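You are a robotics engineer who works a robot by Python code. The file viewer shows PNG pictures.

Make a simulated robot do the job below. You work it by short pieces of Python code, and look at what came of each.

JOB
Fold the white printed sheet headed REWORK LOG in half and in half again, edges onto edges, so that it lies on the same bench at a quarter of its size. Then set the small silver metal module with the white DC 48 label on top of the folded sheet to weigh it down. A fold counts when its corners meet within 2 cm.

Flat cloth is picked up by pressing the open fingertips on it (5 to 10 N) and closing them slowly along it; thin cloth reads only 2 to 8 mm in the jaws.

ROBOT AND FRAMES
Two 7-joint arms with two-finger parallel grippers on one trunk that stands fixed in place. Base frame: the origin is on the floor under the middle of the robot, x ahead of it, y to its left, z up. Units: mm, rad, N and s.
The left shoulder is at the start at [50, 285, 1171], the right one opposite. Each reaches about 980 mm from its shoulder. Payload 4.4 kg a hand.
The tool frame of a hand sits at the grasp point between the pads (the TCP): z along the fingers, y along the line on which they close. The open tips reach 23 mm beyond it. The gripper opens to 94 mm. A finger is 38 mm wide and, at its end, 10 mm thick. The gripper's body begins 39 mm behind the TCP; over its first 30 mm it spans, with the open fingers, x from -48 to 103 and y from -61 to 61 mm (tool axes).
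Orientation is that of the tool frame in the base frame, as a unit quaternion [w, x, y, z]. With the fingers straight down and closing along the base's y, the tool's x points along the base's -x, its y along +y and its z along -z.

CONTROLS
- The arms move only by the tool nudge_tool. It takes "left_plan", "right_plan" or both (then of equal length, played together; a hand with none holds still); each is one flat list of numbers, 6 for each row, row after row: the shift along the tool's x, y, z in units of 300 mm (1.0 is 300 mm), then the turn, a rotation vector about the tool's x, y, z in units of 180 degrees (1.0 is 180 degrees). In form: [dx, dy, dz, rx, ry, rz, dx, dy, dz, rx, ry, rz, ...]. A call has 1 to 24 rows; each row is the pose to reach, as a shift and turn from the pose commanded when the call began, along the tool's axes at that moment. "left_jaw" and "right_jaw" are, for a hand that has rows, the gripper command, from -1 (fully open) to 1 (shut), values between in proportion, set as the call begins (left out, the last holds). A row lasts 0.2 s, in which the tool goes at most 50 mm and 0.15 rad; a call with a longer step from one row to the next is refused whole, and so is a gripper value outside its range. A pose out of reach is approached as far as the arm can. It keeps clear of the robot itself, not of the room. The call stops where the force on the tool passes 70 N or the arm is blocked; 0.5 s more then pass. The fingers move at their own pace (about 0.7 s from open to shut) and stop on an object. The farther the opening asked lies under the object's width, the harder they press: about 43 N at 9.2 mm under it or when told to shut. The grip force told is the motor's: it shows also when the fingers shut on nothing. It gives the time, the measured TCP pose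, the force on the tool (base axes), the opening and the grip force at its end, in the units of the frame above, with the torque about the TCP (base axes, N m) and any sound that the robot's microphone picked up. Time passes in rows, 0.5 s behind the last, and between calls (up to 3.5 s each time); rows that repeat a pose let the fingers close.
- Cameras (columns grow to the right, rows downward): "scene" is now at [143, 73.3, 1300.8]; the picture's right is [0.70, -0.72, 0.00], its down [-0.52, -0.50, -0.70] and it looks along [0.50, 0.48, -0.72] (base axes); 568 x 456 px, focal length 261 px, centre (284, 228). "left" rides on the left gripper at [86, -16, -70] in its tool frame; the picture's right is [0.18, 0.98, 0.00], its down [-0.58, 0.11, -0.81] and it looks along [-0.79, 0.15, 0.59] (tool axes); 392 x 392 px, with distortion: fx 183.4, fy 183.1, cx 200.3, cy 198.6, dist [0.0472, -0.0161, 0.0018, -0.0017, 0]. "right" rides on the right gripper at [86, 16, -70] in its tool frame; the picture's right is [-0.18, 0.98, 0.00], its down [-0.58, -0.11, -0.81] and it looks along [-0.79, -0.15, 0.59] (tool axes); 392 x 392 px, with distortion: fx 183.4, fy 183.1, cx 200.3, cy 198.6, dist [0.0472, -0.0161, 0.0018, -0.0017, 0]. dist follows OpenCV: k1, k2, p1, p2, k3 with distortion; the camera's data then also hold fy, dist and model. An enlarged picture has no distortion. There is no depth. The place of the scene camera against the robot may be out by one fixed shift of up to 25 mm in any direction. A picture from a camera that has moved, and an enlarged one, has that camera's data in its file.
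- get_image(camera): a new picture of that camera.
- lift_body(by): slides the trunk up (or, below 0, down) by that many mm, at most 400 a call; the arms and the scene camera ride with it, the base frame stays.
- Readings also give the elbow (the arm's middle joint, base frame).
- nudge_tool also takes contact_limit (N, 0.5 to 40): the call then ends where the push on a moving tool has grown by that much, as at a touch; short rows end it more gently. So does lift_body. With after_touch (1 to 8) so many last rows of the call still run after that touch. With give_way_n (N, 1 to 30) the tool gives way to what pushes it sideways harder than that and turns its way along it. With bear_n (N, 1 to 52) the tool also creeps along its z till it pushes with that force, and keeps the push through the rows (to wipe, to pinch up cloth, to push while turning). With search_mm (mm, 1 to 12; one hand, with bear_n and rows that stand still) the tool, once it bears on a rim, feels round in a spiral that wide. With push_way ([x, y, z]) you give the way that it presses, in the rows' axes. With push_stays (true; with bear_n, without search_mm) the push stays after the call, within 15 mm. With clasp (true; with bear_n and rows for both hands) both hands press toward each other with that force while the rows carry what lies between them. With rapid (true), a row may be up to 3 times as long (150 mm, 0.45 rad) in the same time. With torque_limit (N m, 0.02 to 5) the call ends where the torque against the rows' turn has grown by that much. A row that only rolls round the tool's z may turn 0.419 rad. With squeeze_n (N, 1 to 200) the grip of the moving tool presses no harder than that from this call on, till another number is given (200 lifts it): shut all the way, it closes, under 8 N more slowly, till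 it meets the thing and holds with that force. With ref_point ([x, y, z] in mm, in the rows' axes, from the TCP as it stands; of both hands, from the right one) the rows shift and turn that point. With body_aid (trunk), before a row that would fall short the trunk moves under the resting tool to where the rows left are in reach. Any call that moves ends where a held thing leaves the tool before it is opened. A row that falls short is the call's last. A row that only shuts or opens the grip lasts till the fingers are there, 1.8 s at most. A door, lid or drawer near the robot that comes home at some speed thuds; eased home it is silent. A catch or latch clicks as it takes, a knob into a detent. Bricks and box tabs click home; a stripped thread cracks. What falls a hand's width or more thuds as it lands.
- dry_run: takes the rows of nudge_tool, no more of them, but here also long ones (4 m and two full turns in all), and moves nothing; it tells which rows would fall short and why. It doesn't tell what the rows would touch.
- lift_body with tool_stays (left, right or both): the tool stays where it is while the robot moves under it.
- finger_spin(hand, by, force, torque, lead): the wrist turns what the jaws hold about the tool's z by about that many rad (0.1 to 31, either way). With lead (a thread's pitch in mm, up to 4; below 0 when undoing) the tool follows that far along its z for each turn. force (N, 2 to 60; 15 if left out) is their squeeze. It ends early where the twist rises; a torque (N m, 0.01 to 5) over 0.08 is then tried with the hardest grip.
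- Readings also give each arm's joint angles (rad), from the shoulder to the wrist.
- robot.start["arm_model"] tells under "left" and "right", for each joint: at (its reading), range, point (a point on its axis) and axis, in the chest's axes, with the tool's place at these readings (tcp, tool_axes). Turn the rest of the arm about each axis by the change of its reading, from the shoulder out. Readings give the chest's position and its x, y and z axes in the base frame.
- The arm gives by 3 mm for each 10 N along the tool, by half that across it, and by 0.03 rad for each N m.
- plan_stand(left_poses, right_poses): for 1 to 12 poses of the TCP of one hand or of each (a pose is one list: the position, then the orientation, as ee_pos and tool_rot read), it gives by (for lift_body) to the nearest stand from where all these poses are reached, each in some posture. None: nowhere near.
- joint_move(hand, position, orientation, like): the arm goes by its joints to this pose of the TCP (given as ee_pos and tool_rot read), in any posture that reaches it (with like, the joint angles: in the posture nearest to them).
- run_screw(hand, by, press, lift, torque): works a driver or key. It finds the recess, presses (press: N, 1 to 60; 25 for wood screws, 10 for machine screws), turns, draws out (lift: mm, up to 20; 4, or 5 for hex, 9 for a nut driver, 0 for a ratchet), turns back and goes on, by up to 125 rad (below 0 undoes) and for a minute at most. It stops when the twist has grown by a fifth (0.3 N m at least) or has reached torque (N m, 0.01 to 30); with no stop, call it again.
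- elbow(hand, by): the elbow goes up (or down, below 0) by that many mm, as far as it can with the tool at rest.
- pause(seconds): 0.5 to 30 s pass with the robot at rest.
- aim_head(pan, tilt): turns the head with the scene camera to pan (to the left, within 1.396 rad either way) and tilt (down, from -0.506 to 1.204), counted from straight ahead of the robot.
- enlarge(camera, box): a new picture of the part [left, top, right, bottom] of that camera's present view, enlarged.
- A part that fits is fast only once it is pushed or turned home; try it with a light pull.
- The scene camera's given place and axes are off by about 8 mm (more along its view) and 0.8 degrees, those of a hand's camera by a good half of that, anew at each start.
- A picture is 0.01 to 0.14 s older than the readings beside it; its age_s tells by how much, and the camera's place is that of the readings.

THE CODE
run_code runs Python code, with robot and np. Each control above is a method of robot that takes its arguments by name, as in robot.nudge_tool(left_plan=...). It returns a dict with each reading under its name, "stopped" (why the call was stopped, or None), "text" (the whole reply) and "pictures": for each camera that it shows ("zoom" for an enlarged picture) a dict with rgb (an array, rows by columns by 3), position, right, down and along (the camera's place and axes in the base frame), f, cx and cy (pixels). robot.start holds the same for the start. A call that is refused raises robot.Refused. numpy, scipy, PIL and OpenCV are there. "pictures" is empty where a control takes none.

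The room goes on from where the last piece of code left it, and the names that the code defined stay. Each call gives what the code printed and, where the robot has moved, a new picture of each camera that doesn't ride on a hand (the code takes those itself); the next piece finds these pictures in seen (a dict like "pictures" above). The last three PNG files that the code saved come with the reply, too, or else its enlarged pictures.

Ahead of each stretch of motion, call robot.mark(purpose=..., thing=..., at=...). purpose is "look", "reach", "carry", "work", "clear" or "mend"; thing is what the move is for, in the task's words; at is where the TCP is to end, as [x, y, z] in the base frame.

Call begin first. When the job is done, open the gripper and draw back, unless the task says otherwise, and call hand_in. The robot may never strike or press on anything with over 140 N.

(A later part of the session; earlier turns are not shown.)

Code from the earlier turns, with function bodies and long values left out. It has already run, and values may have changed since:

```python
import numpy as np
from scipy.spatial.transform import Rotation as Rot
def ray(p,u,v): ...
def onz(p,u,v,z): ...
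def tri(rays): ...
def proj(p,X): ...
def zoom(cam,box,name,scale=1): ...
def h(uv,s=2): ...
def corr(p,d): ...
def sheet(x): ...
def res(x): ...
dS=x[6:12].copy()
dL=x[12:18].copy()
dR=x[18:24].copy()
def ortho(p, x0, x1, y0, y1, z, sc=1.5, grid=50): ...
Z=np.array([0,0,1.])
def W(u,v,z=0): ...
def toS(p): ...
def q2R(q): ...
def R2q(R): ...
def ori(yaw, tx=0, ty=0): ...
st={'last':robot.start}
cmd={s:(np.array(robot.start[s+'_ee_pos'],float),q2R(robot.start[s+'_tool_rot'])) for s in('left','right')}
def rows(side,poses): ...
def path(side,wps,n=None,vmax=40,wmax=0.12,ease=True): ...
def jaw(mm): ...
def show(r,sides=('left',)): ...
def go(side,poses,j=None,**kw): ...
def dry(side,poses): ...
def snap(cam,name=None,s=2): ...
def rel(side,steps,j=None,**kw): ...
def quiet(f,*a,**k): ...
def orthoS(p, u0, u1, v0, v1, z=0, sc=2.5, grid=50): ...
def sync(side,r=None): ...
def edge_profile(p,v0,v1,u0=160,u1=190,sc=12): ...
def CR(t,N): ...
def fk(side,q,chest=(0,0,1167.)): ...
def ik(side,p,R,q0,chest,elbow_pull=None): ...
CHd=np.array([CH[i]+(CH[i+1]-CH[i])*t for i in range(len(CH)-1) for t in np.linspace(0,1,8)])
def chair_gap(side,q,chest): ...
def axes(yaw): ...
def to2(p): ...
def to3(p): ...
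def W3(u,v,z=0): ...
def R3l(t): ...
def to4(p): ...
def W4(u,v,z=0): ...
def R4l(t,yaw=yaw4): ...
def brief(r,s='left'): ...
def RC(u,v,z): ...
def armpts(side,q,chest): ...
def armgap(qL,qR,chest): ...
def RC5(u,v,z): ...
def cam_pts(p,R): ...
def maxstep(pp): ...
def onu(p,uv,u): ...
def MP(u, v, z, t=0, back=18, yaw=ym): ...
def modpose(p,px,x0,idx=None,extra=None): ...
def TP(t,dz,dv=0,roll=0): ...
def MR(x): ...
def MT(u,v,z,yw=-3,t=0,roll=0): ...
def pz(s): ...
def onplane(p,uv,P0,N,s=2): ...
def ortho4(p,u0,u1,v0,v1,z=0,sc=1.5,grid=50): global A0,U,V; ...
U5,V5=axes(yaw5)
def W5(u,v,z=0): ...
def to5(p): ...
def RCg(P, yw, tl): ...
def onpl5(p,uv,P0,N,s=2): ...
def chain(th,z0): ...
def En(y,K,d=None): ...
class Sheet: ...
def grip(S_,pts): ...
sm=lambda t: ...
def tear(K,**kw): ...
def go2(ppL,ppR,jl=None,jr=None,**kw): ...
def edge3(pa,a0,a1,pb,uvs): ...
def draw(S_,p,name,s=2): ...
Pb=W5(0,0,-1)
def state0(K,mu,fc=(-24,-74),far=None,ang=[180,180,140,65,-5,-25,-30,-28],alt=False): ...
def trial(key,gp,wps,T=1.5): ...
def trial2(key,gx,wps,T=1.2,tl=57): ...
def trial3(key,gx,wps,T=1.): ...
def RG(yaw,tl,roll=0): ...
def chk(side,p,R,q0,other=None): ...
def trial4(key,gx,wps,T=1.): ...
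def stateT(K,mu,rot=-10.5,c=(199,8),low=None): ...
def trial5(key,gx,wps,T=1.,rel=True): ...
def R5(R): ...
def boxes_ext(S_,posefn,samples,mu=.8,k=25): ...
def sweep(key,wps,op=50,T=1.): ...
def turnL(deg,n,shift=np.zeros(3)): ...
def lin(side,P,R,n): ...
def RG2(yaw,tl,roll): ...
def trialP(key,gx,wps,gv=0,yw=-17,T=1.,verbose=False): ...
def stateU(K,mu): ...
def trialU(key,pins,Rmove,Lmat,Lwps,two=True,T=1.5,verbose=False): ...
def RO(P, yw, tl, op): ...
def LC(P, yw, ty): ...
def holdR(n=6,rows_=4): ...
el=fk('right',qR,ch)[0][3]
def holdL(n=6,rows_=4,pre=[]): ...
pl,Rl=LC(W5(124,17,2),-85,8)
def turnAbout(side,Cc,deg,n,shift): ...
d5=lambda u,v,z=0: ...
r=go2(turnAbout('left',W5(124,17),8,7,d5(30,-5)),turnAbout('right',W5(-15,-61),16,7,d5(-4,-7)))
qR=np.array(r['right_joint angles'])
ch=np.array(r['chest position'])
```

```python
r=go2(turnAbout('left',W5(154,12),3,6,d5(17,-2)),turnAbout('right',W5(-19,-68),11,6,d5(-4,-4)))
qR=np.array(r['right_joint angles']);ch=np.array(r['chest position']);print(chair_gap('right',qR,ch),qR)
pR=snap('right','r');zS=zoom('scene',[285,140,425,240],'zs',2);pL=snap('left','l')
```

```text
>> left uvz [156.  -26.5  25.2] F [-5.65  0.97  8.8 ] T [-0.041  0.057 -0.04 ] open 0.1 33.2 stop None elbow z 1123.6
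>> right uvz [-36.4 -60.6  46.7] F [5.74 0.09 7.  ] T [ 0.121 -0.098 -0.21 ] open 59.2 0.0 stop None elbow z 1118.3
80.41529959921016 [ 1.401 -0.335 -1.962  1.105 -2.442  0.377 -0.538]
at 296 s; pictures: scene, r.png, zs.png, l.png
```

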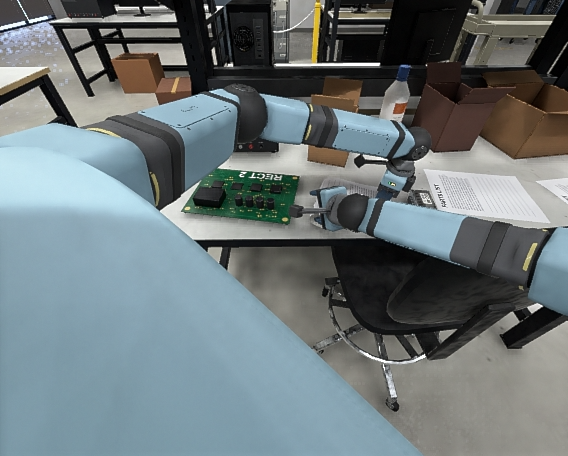

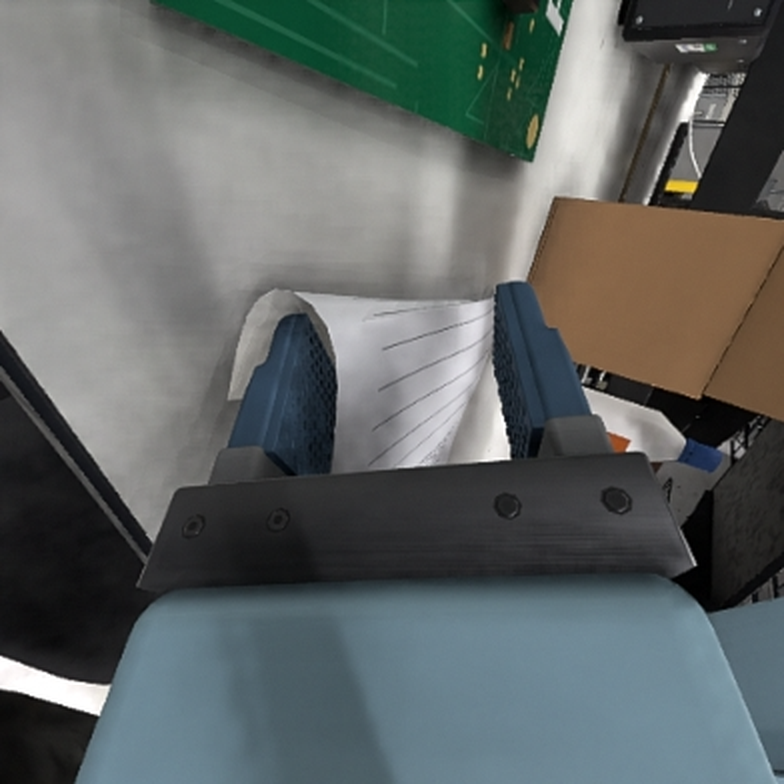

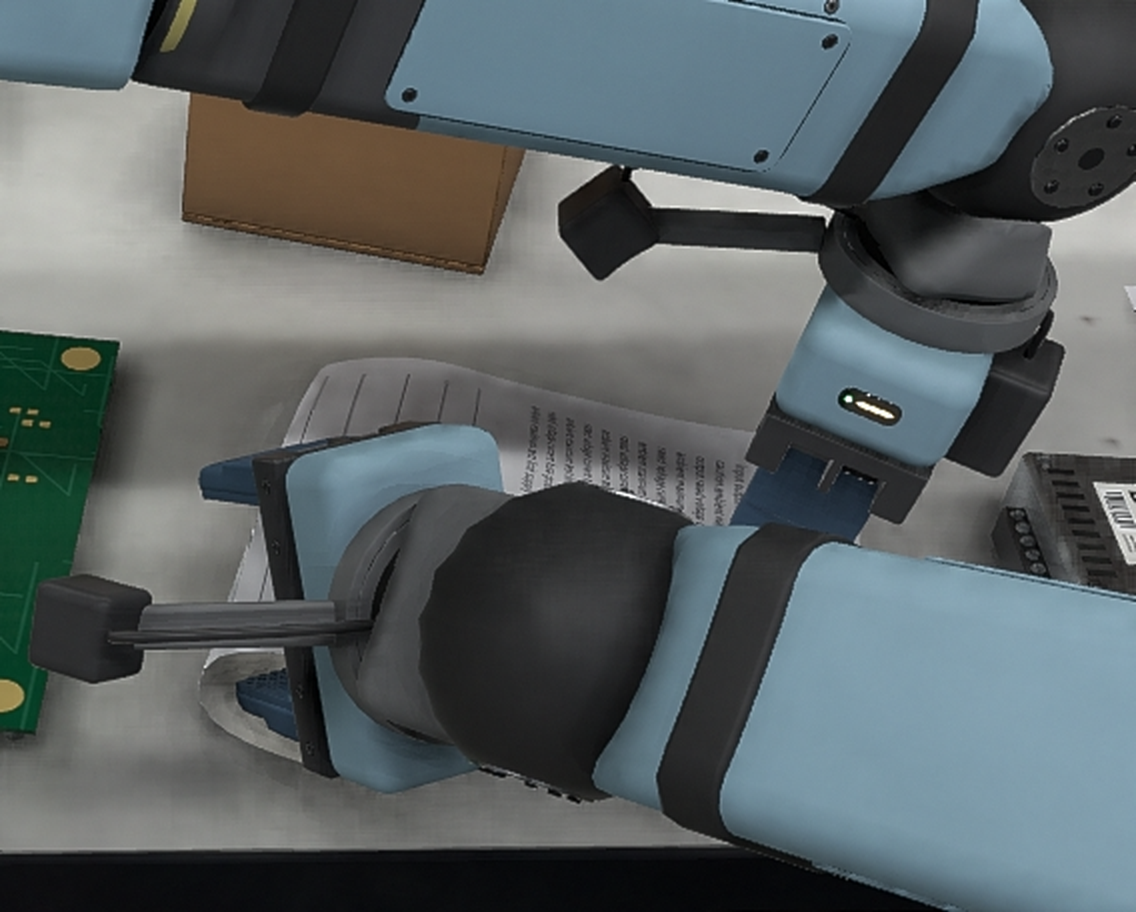

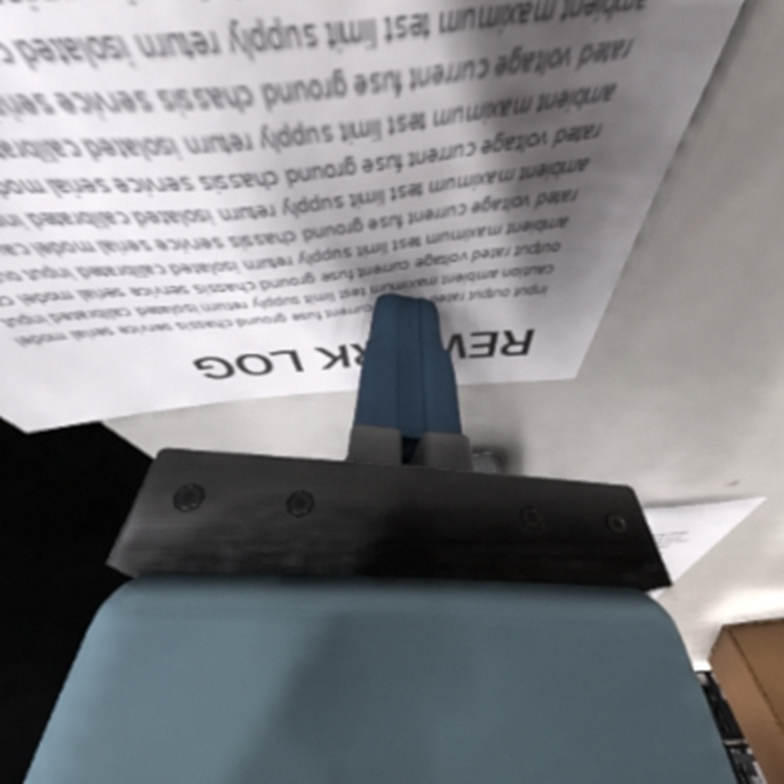

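```python
sync('left');sync('right')
p0,R0r=cmd['right']
ppR=path('right',[(p0+d5(2,0,14),R0r),(p0+d5(-6,-2,30),ori(-32,-56))],n=5)
pL0,RL0=cmd['left'];ppL=[(pL0+d5(10,0,0)*sm(t),RL0) for t in(0,.15,.5,.85,1)]
robot.mark(purpose='mend',thing='REWORK LOG sheet: let its end spring flat',at=ppR[-1][0].round().tolist())
r=go2(ppL,ppR)
pR=snap('right','r');zS=zoom('scene',[285,140,425,240],'zs',2);pL=snap('left','l')
```

```text
>> left uvz [167.  -29.1  24. ] F [-1.81 -0.57  6.9 ] T [-0.085 -0.037 -0.03 ] open 0.1 33.3 stop None elbow z 1121.3
>> right uvz [-45.3 -62.8  73.7] F [-0.72 -0.03 -0.1 ] T [-0.006  0.008  0.   ] open 60.3 0.1 stop None elbow z 1127.4
at 298 s; pictures: scene, r.png, zs.png, l.png
```

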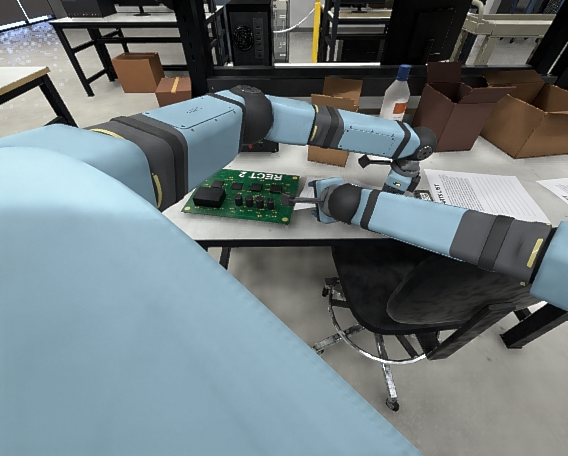

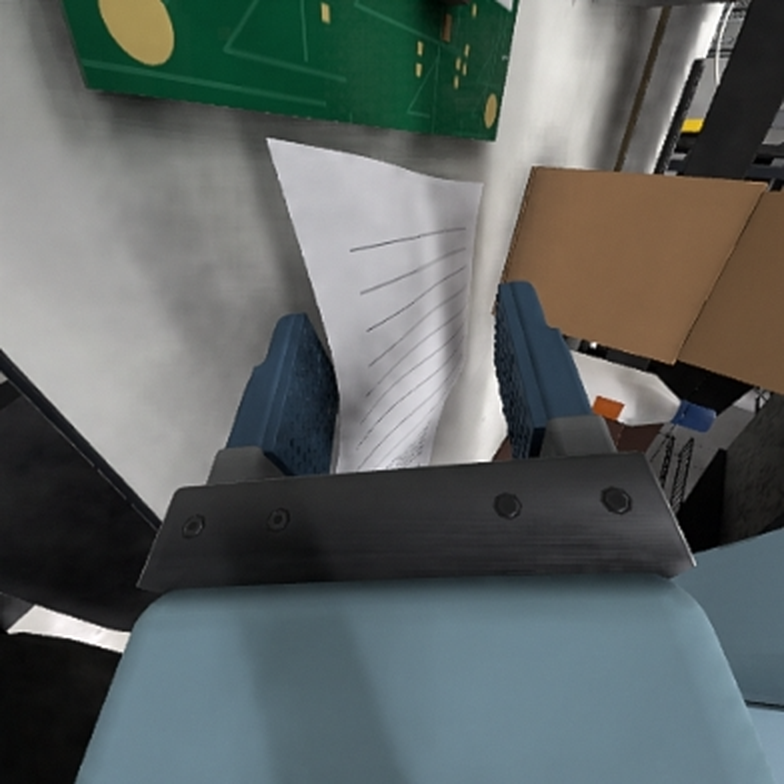

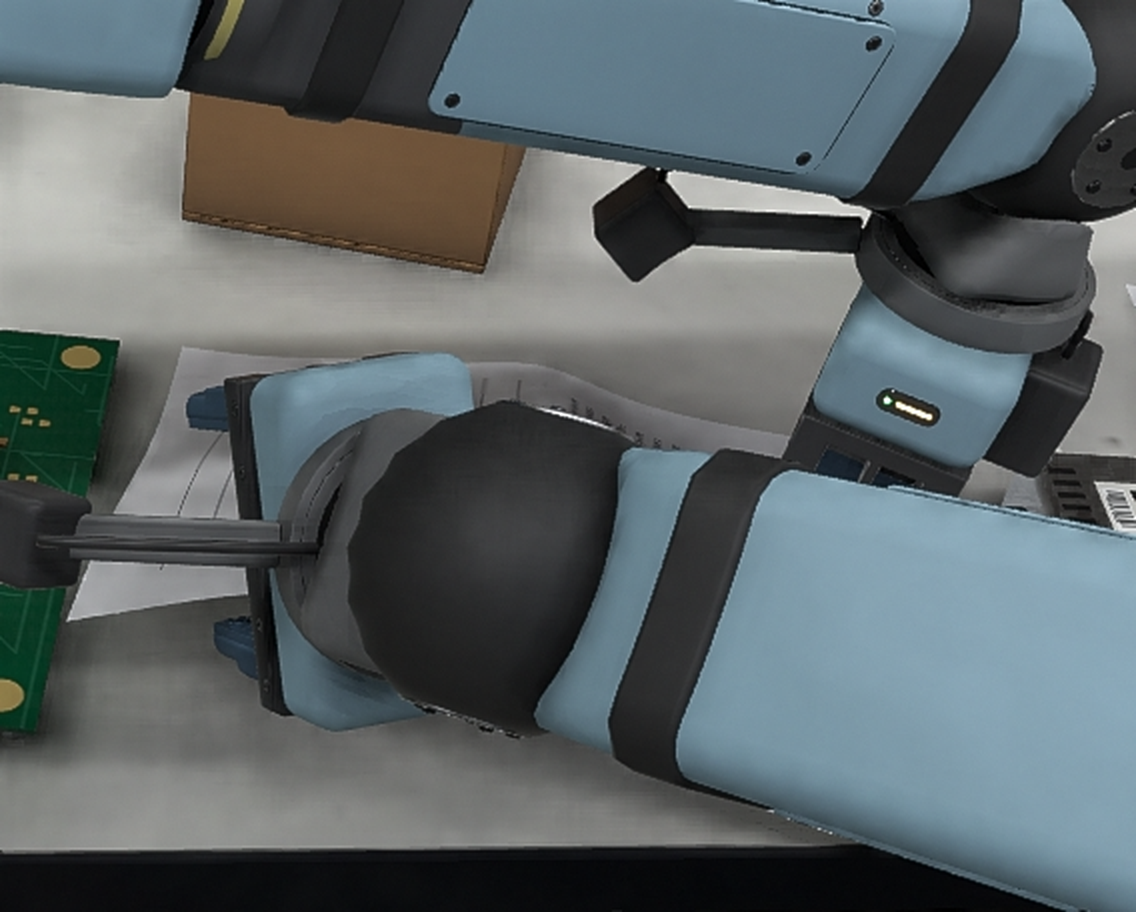

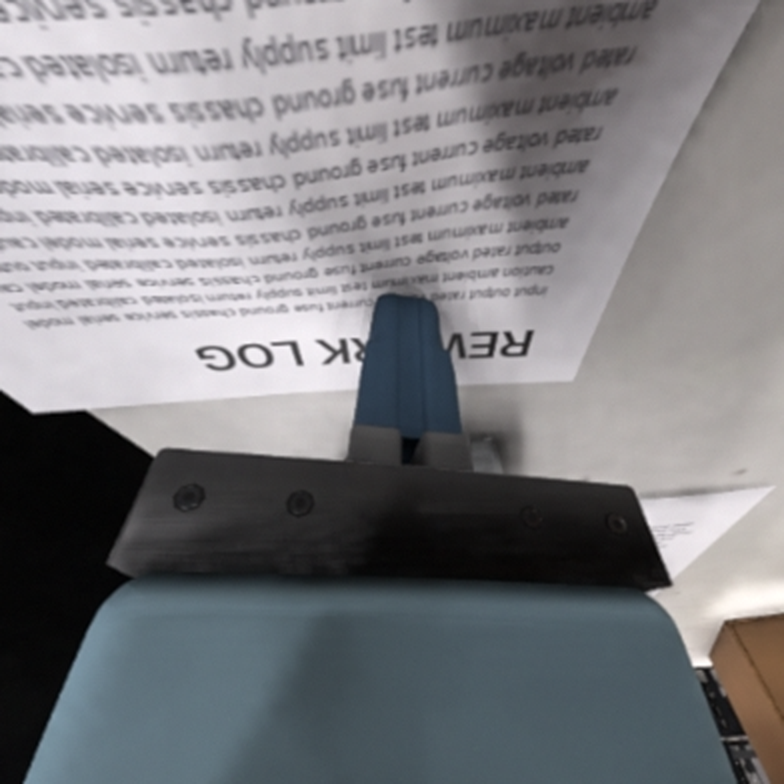

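```python
sync('right')
p0,R0r=cmd['right']
pp=path('right',[(p0+d5(4,-24,-6),ori(-38,-56)),(W5(-8,-128,72),ori(-54,-52))],n=7)
robot.mark(purpose='clear',thing='REWORK LOG sheet',at=pp[-1][0].round().tolist())
quiet(go,'right',pp);brief(st['last'],'left')
pR=snap('right','r');zS=zoom('scene',[285,140,425,240],'zs',2);pL=snap('left','l')
```

```text
>> right uvz [ -41.4 -121.5   70. ] F [-0.38 -0.15  0.1 ] T [ 0.032  0.024 -0.01 ] open 60.3 0.0 stop None elbow z 1102.1
>> left uvz [167.2 -29.1  24. ] F [-1.29  0.42  6.3 ] T [-0.071 -0.039  0.   ] open 0.1 33.7 stop None elbow z 1121.3
at 300 s; pictures: scene, r.png, zs.png, l.png
```

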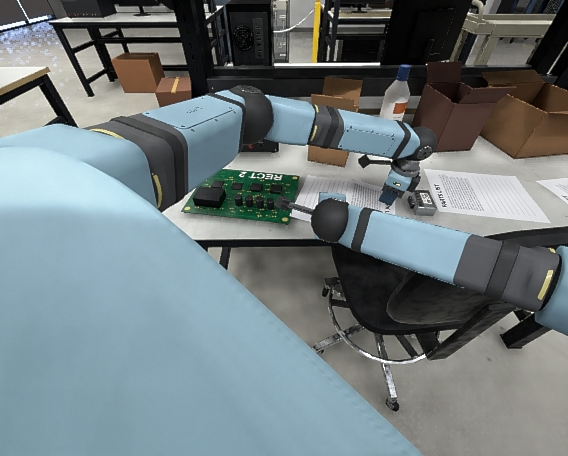

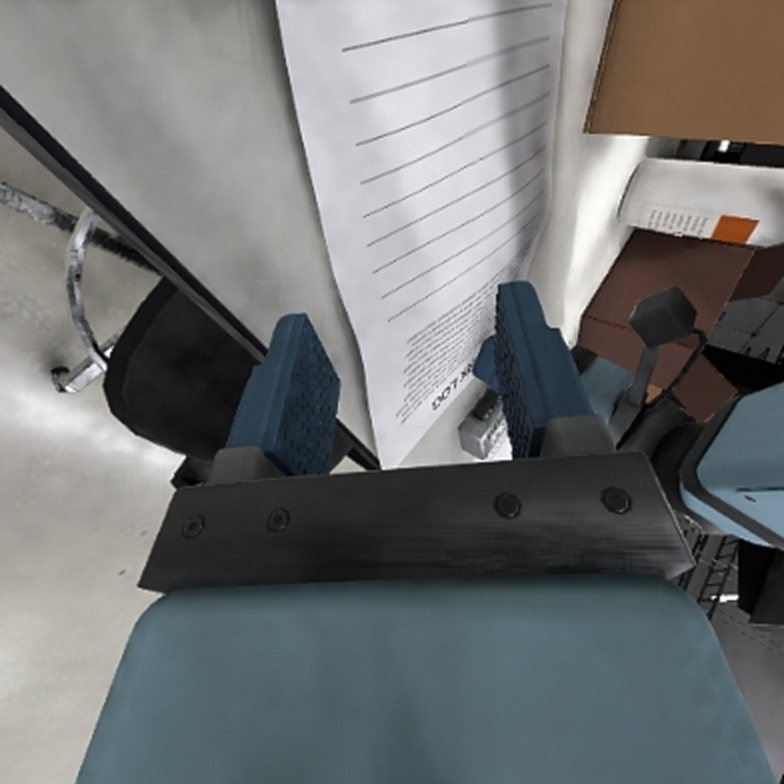

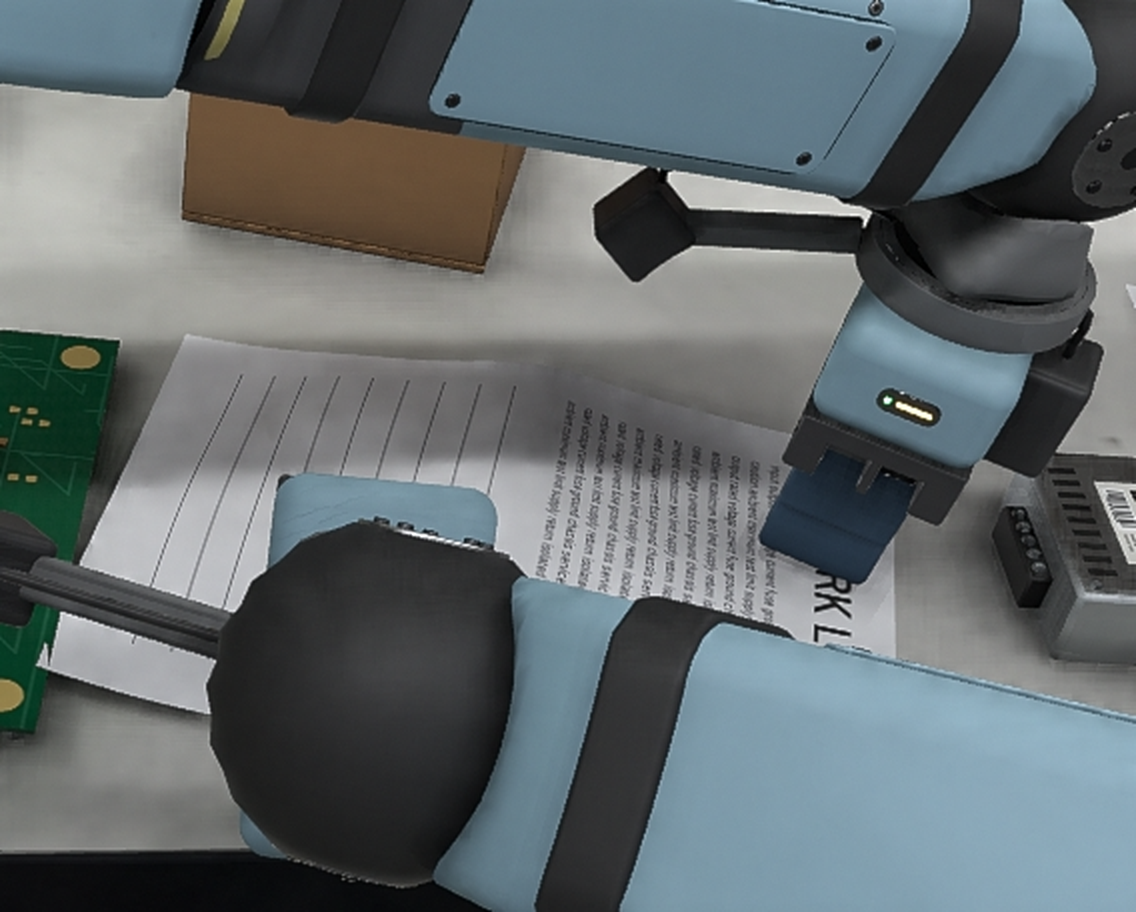

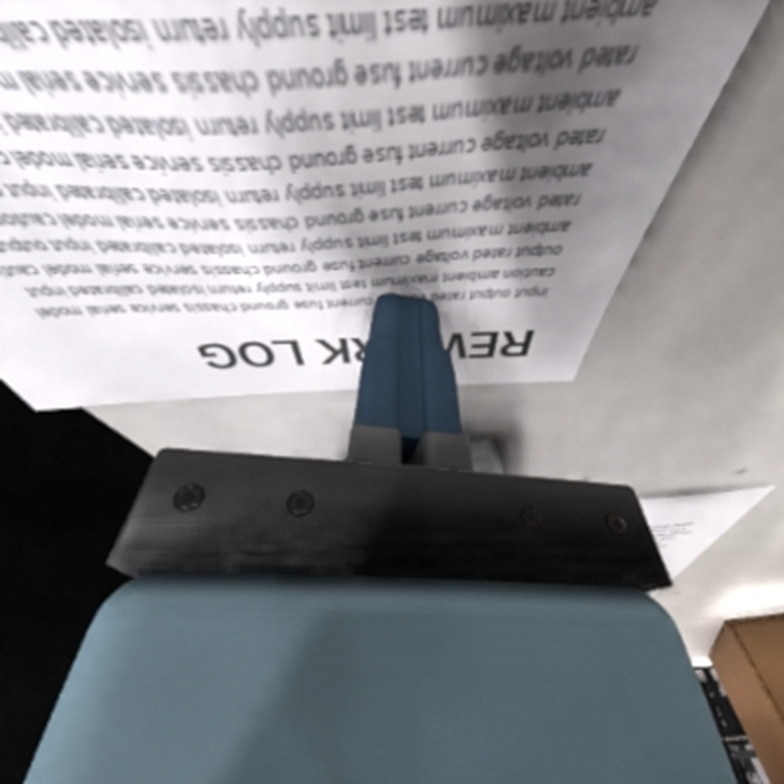

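```python
cL=corr(pL,dL);cR=corr(pR,dR);cS=corr(zS,dS)
print('text',[onpl5(cL,p,Pb,Z).round().tolist() for p in[(37,411),(573,380)]])
print('ruled',[onpl5(cS,p,Pb,Z).round().tolist() for p in[(38,663),(187,335)]])
import linecache
ks=sorted([k for k in linecache.cache if str(k).startswith('code')],key=lambda s:int(s[4:]))
print(len(ks))
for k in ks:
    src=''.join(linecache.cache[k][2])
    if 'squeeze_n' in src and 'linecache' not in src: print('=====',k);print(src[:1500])
```

```text
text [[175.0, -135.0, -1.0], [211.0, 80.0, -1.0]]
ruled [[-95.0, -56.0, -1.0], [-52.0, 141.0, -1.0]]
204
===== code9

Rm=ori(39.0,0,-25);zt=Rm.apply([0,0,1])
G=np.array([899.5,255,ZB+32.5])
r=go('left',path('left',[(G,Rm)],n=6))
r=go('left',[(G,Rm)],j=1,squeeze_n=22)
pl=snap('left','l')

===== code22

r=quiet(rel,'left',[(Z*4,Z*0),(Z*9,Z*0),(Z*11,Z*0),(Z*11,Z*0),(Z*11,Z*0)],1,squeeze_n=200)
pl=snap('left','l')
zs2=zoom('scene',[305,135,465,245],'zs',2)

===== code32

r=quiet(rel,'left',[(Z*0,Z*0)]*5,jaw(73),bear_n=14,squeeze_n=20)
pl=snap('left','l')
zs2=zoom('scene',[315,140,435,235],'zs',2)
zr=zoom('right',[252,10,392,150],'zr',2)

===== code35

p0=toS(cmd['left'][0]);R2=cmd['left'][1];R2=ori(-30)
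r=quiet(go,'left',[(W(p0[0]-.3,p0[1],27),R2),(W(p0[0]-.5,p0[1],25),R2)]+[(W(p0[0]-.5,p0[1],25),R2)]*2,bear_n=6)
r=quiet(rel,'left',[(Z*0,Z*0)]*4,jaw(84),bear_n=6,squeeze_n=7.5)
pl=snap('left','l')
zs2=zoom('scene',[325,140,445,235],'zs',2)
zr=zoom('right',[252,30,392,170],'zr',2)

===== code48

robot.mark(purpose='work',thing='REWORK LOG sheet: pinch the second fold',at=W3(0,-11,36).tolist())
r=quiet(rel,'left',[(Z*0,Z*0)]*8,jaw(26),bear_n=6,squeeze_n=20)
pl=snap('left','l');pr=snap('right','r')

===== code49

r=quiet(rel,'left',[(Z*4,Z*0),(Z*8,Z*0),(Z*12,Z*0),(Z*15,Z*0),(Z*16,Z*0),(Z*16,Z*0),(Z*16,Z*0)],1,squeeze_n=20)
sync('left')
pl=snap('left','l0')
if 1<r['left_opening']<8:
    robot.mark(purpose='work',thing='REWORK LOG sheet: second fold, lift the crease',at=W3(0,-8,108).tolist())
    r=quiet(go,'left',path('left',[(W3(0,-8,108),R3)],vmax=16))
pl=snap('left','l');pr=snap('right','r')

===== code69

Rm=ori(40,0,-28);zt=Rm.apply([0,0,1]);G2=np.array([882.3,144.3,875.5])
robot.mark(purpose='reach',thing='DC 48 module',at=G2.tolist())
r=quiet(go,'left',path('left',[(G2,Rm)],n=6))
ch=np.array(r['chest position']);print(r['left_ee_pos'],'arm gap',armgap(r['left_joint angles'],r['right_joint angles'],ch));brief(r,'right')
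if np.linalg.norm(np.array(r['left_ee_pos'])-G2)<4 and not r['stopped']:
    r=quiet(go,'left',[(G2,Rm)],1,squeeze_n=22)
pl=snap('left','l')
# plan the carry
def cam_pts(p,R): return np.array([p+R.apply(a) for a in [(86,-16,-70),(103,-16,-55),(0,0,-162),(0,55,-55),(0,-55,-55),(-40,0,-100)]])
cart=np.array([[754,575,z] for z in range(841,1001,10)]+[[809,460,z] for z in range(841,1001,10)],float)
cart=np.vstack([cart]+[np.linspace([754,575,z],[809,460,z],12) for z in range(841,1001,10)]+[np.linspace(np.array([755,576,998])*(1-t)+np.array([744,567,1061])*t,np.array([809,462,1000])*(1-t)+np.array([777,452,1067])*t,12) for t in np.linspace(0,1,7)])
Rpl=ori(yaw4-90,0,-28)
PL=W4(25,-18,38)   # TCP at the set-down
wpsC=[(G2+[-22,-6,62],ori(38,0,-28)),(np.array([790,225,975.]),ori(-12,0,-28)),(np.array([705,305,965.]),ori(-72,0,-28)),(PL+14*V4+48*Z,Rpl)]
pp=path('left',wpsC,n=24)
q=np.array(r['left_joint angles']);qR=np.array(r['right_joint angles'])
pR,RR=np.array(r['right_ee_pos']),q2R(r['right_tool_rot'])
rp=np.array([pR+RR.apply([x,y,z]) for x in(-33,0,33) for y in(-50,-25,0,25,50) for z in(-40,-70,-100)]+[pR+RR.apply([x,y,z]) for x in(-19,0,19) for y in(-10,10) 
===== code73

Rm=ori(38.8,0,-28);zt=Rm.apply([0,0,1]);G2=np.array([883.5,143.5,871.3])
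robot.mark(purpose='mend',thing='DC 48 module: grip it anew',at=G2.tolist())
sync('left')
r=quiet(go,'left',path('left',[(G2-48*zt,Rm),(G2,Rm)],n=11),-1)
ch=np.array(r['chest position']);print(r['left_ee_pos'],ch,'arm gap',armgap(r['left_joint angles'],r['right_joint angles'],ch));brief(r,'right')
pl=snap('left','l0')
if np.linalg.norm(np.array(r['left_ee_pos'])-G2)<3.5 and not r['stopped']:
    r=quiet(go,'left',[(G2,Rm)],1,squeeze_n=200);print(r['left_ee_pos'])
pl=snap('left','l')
at 300 s; pictures: none, as the robot has not moved
```

```python
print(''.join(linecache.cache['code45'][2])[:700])
yaw6=-61.8;U6,V6=axes(yaw6);O6=W5(59,3,0)
def W6(u,v,z=0): return O6+u*U6+v*V6+z*Z
def to6(p): d=np.array(p)-O6;return np.array([d@U6,d@V6,d[2]])
def brief(r,s='left'):
    T=np.array(r[s+'_torque']);F=np.array(r.get(s+'_mean force',r[s+'_force']))
    print('>>',s,'uvz6',to6(r[s+'_ee_pos']).round(1),'F',np.round([F@U6,F@V6,F[2]],2),'T',np.round([T@U6,T@V6,T[2]],3),'open',r[s+'_opening'],r[s+'_finger_force'],'stop',r['stopped'],'elbow z',r[s+'_elbow'][2],('chair %d'%chair_gap('right',r['right_joint angles'],np.array(r['chest position'])) if s=='right' else ''))
r=st['last'];qR=np.array(r['right_joint angles']);qL=np.array(r['left_joint angles']);ch=np.array(r['chest position'])
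ql=chk('left',W6(0,-10,25),ori(yaw6),qL)
for x in(-25,-12,0):
    for tl_ in(44,50): print(x,tl_,end=' ');chk('right',*RCg(W6(x,-82,2),yaw6-2,tl_),qR,other=ql)
print('front edge',[to6(W5(*onpl5(cR,p,Pb,Z))).round().tolist() for p in[(277,2),(298,130),(320,225),(372,430),(382,466)]])
print('far edge',[to6(W5(*onpl5(cL,p,Pb,Z))).round().tolist() for p in[(573,380),(610,290),(660,190),(715,95),(768,2)]])
print('text edge',[to6(W5(*onpl5(cL,p,Pb,Z))).round().tolist() for p in[(100,407),(200,401),(350,392),(470,385)]])
```

```text
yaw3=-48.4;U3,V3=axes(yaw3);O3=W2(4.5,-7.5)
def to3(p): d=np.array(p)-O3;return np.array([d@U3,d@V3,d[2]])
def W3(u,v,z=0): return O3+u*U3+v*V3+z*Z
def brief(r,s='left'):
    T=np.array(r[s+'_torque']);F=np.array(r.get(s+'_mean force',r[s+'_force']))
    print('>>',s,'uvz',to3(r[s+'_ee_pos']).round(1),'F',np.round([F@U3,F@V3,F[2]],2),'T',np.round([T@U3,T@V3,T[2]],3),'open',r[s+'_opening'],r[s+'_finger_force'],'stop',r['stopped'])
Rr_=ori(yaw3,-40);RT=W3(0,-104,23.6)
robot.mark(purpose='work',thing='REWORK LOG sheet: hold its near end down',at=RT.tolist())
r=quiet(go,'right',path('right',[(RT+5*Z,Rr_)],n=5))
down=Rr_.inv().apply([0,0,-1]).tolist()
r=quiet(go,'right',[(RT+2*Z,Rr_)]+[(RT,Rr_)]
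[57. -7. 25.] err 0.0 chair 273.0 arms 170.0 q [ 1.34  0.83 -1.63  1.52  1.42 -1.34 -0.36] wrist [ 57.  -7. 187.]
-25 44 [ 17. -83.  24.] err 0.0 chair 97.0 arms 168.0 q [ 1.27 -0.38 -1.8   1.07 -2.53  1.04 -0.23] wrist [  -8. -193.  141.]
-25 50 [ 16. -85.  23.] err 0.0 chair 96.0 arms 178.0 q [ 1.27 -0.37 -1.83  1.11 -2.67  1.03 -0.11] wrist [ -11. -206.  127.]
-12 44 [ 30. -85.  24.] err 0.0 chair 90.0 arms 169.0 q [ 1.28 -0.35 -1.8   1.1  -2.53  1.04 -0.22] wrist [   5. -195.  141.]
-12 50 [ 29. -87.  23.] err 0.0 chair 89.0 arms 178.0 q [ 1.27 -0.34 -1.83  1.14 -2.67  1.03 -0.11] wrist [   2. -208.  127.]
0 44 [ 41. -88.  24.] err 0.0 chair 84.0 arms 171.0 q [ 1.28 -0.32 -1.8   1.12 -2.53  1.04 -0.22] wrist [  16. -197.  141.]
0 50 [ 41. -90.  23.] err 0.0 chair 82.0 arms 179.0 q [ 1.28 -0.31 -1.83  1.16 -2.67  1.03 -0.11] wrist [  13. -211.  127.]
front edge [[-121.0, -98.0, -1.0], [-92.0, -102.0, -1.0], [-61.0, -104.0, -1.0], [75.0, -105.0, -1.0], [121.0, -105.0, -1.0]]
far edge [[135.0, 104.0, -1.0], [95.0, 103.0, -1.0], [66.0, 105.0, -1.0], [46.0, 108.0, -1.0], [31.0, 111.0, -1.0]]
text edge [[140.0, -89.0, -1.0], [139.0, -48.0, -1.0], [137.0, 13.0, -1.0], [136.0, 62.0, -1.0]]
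at 300 s; pictures: none, as the robot has not moved
```

```python
sync('left');sync('right')
R6=ori(yaw6);R6t=Rot.from_rotvec(np.radians(-4)*U6)*R6
pL0,RL0=cmd['left']
prP,RrP=RCg(W6(-14,-81,2),yaw6-2,44)
ppL=path('left',[(pL0+Z*18,RL0),(W6(60,14,62),ori(-68,0,4)),(W6(0,12,50),R6t)],n=11)
ppR=path('right',[(prP+Z*28-V6*10,RrP),(prP+Z*5,RrP)],n=11)
robot.mark(purpose='reach',thing='REWORK LOG sheet: middle, for the first fold',at=W6(0,12,28).round().tolist())
r=go2(ppL[:3],ppR[:3],None,1)
r=go2(ppL[3:],ppR[3:],-1,None)
robot.mark(purpose='work',thing='REWORK LOG sheet: hold its front edge down',at=prP.round().tolist())
r=quiet(go,'right',[(prP+2*Z,RrP)]+[(prP,RrP)]*3,bear_n=7,push_way=RrP.inv().apply([0,0,-1]).tolist(),push_stays=True)
pR=snap('right','r');zS=zoom('scene',[285,140,425,240],'zs',2);pL=snap('left','l')
```

```text
>> left uvz6 [99.4 29.  46.5] F [ 0.23  0.22 -0.1 ] T [-0.022  0.001 -0.02 ] open 0.1 33.3 stop None elbow z 1136.7 
>> right uvz6 [ -28.7 -125.    68.9] F [0.02 0.67 0.4 ] T [-0.005 -0.009 -0.02 ] open 0.1 33.2 stop None elbow z 1100.4 chair 116
>> left uvz6 [ 0.4 12.6 46. ] F [-0.01 -0.45  0.5 ] T [-0.005 -0.009 -0.04 ] open 93.7 0.0 stop None elbow z 1129.6 
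>> right uvz6 [-13.3 -90.7  29.1] F [0.19 0.35 0.2 ] T [ 0.004 -0.014 -0.02 ] open 0.1 33.4 stop None elbow z 1085.3 chair 93
>> right uvz6 [-14.7 -91.2  21.7] F [0.48 0.9  6.2 ] T [ 0.081  0.002 -0.02 ] open 0.1 32.6 stop None elbow z 1078.6 chair 91
at 305 s; pictures: scene, r.png, zs.png, l.png
```

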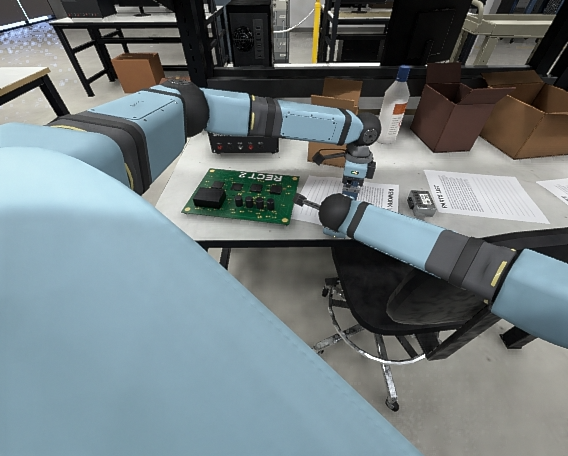

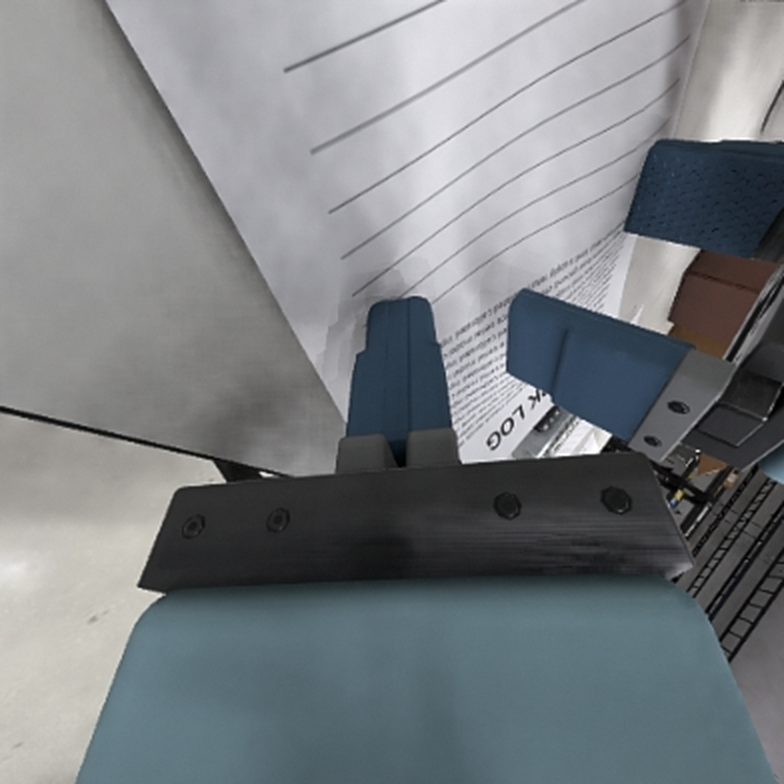

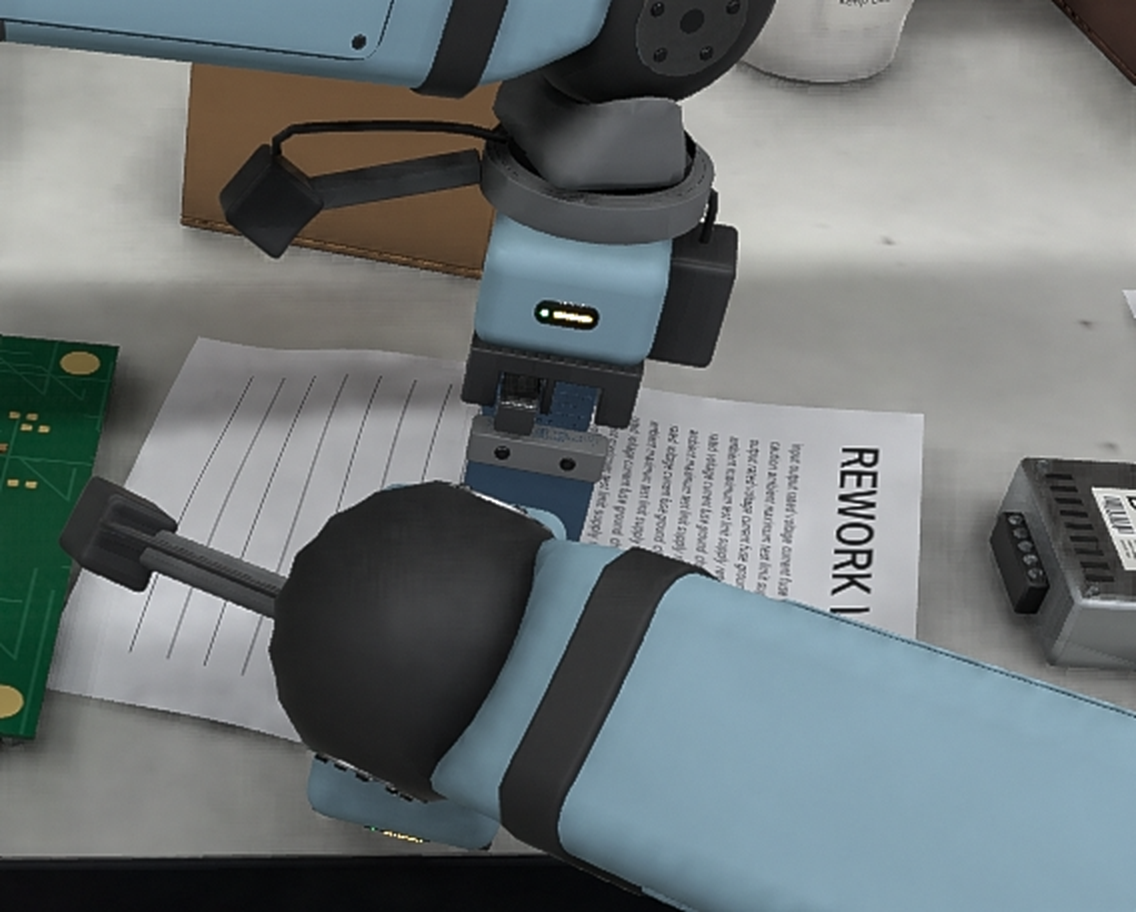

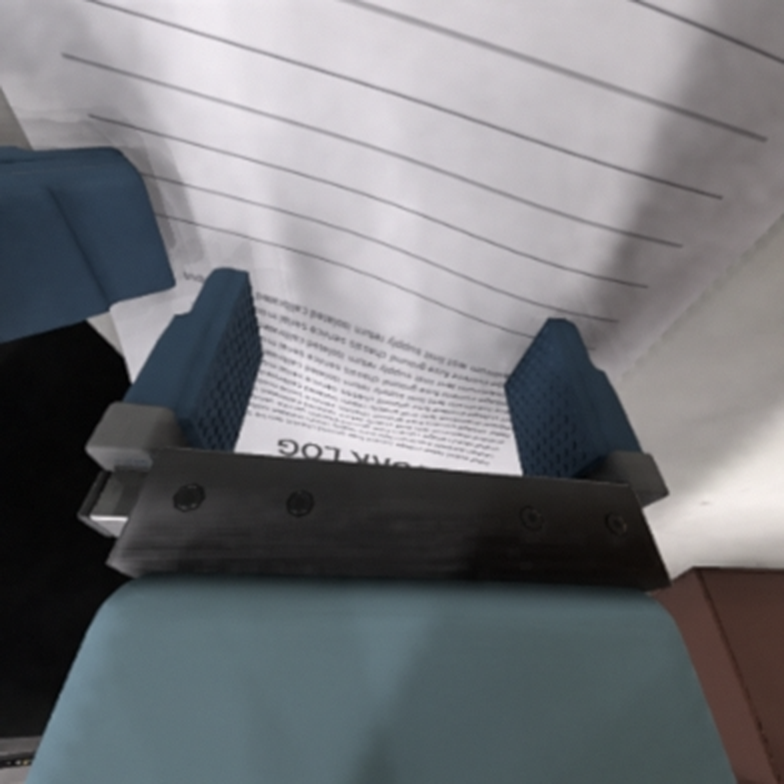

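```python
robot.mark(purpose='work',thing='REWORK LOG sheet: push up the first fold',at=W6(0,-9,26).round().tolist())
r=quiet(go,'left',[(W6(0,12.5,41),R6t),(W6(0,12.5,34),R6t),(W6(0,12.5,30.5),R6t)])
r=quiet(rel,'left',[(Z*0,Z*0)]*2+[(-V6*s,Z*0) for s in (2,5,9,13,17,20,21)],bear_n=9)
brief(r,'right')
pR=snap('right','r');zS=zoom('scene',[285,140,425,240],'zs',2);pL=snap('left','l')
```

```text
>> left uvz6 [-0.6 11.9 26.6] F [-0.62  0.33  1.1 ] T [0.094 0.006 0.   ] open 93.8 0.4 stop None elbow z 1125.3 
>> left uvz6 [ 0.8 -9.1 25.2] F [0.17 4.56 8.4 ] T [ 0.521  0.084 -0.14 ] open 93.9 0.8 stop None elbow z 1123.8 
>> right uvz6 [-14.4 -92.3  22.2] F [ 0.49 -3.1   5.9 ] T [0.   0.   0.02] open 0.1 33.5 stop None elbow z 1077.4 chair 90
at 309 s; pictures: scene, r.png, zs.png, l.png
```

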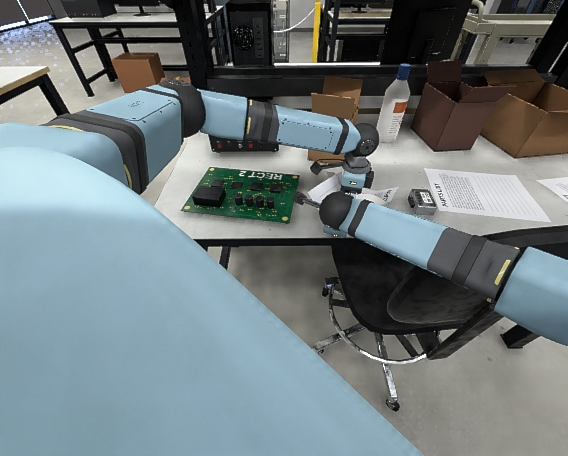

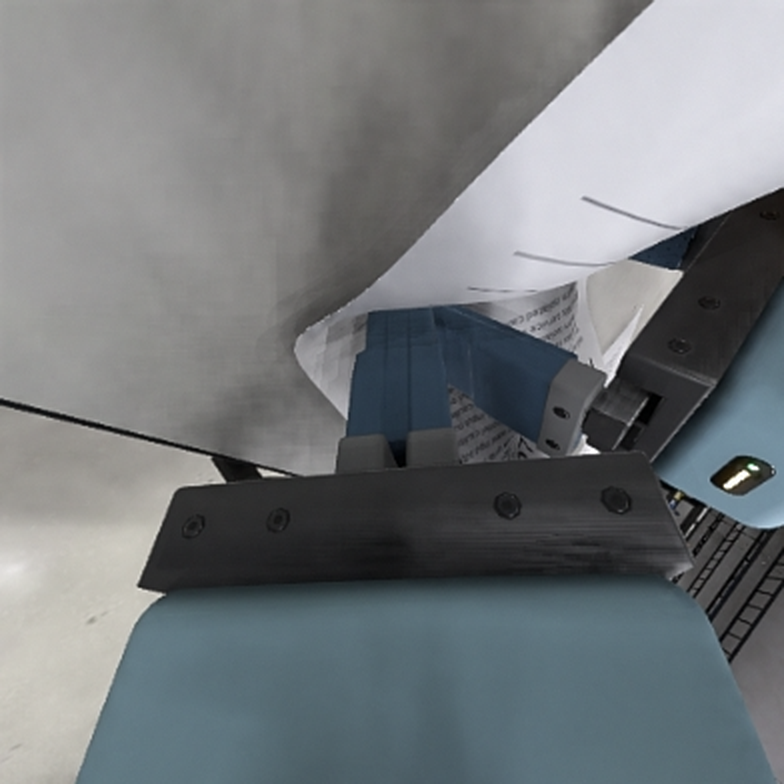

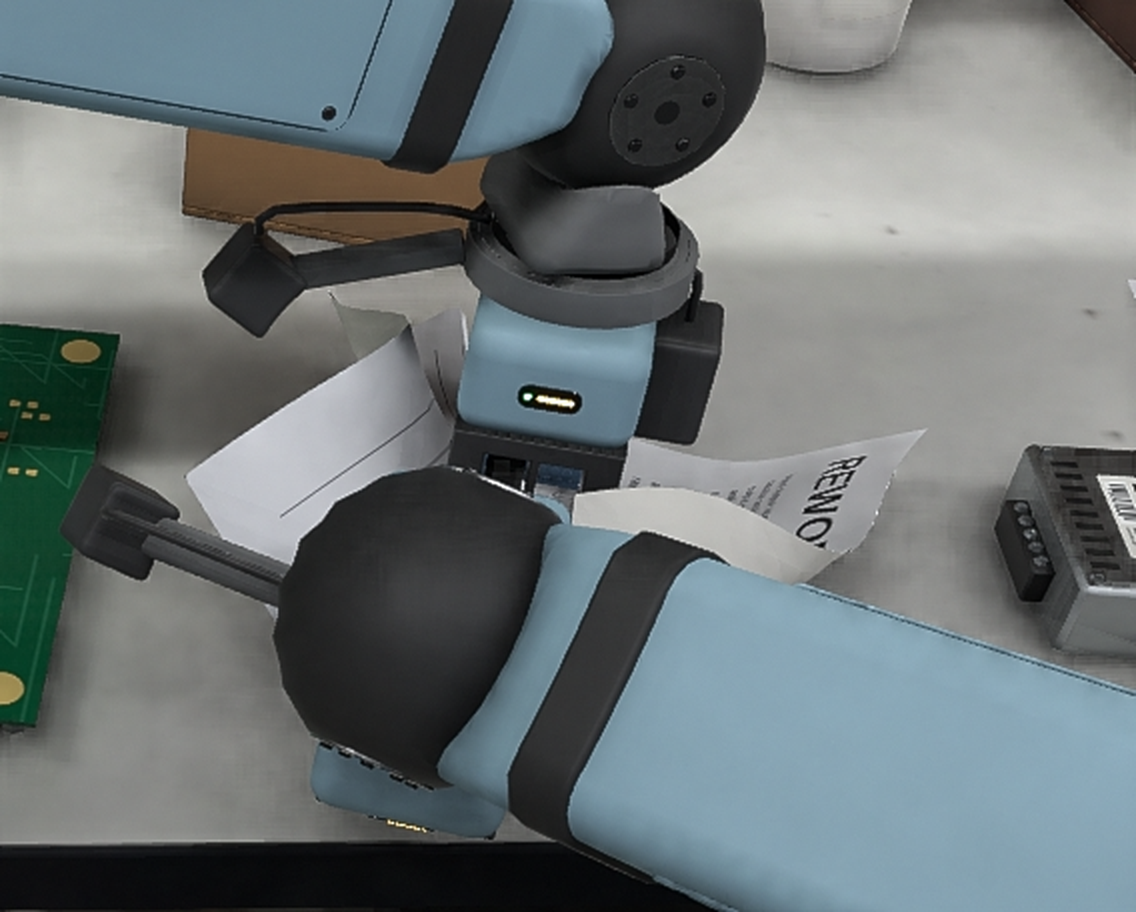

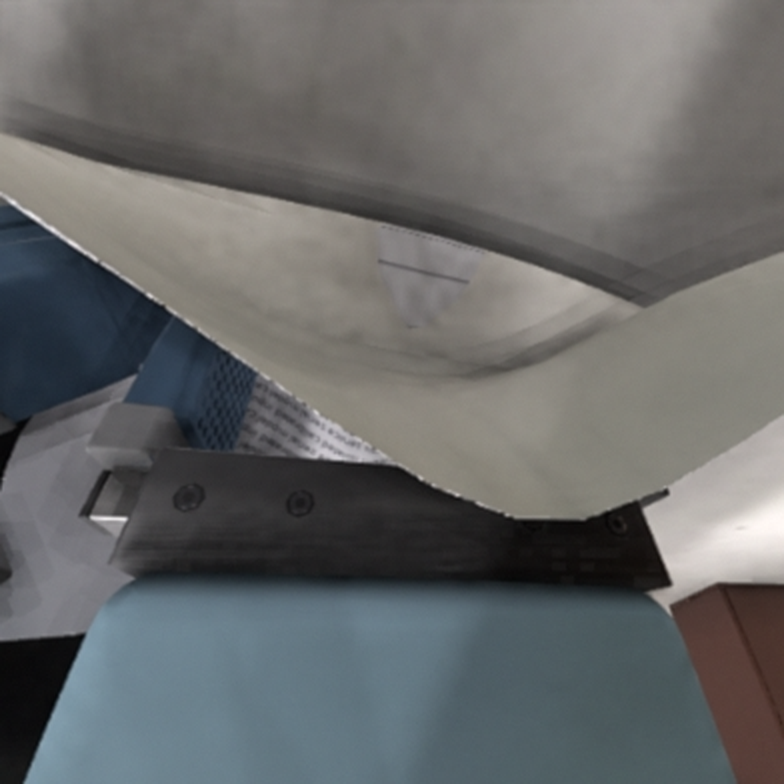

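```python
robot.mark(purpose='mend',thing='REWORK LOG sheet: flatten it again',at=W6(0,12,26).round().tolist())
r=quiet(rel,'left',[(V6*s,Z*0) for s in (3,8,13,17,20,21)],bear_n=8)
brief(r,'right')
pR=snap('right','r');zS=zoom('scene',[285,140,425,240],'zs',2);pL=snap('left','l')
```

```text
>> left uvz6 [ 0.   9.2 27. ] F [ 1.01 -3.83  8.8 ] T [ 0.369 -0.073  0.02 ] open 93.1 0.0 stop None elbow z 1119.3 
>> right uvz6 [-13.1 -92.8  22.9] F [0.65 0.79 7.3 ] T [ 0.041  0.012 -0.07 ] open 0.1 33.3 stop None elbow z 1077.4 chair 89
at 311 s; pictures: scene, r.png, zs.png, l.png
```

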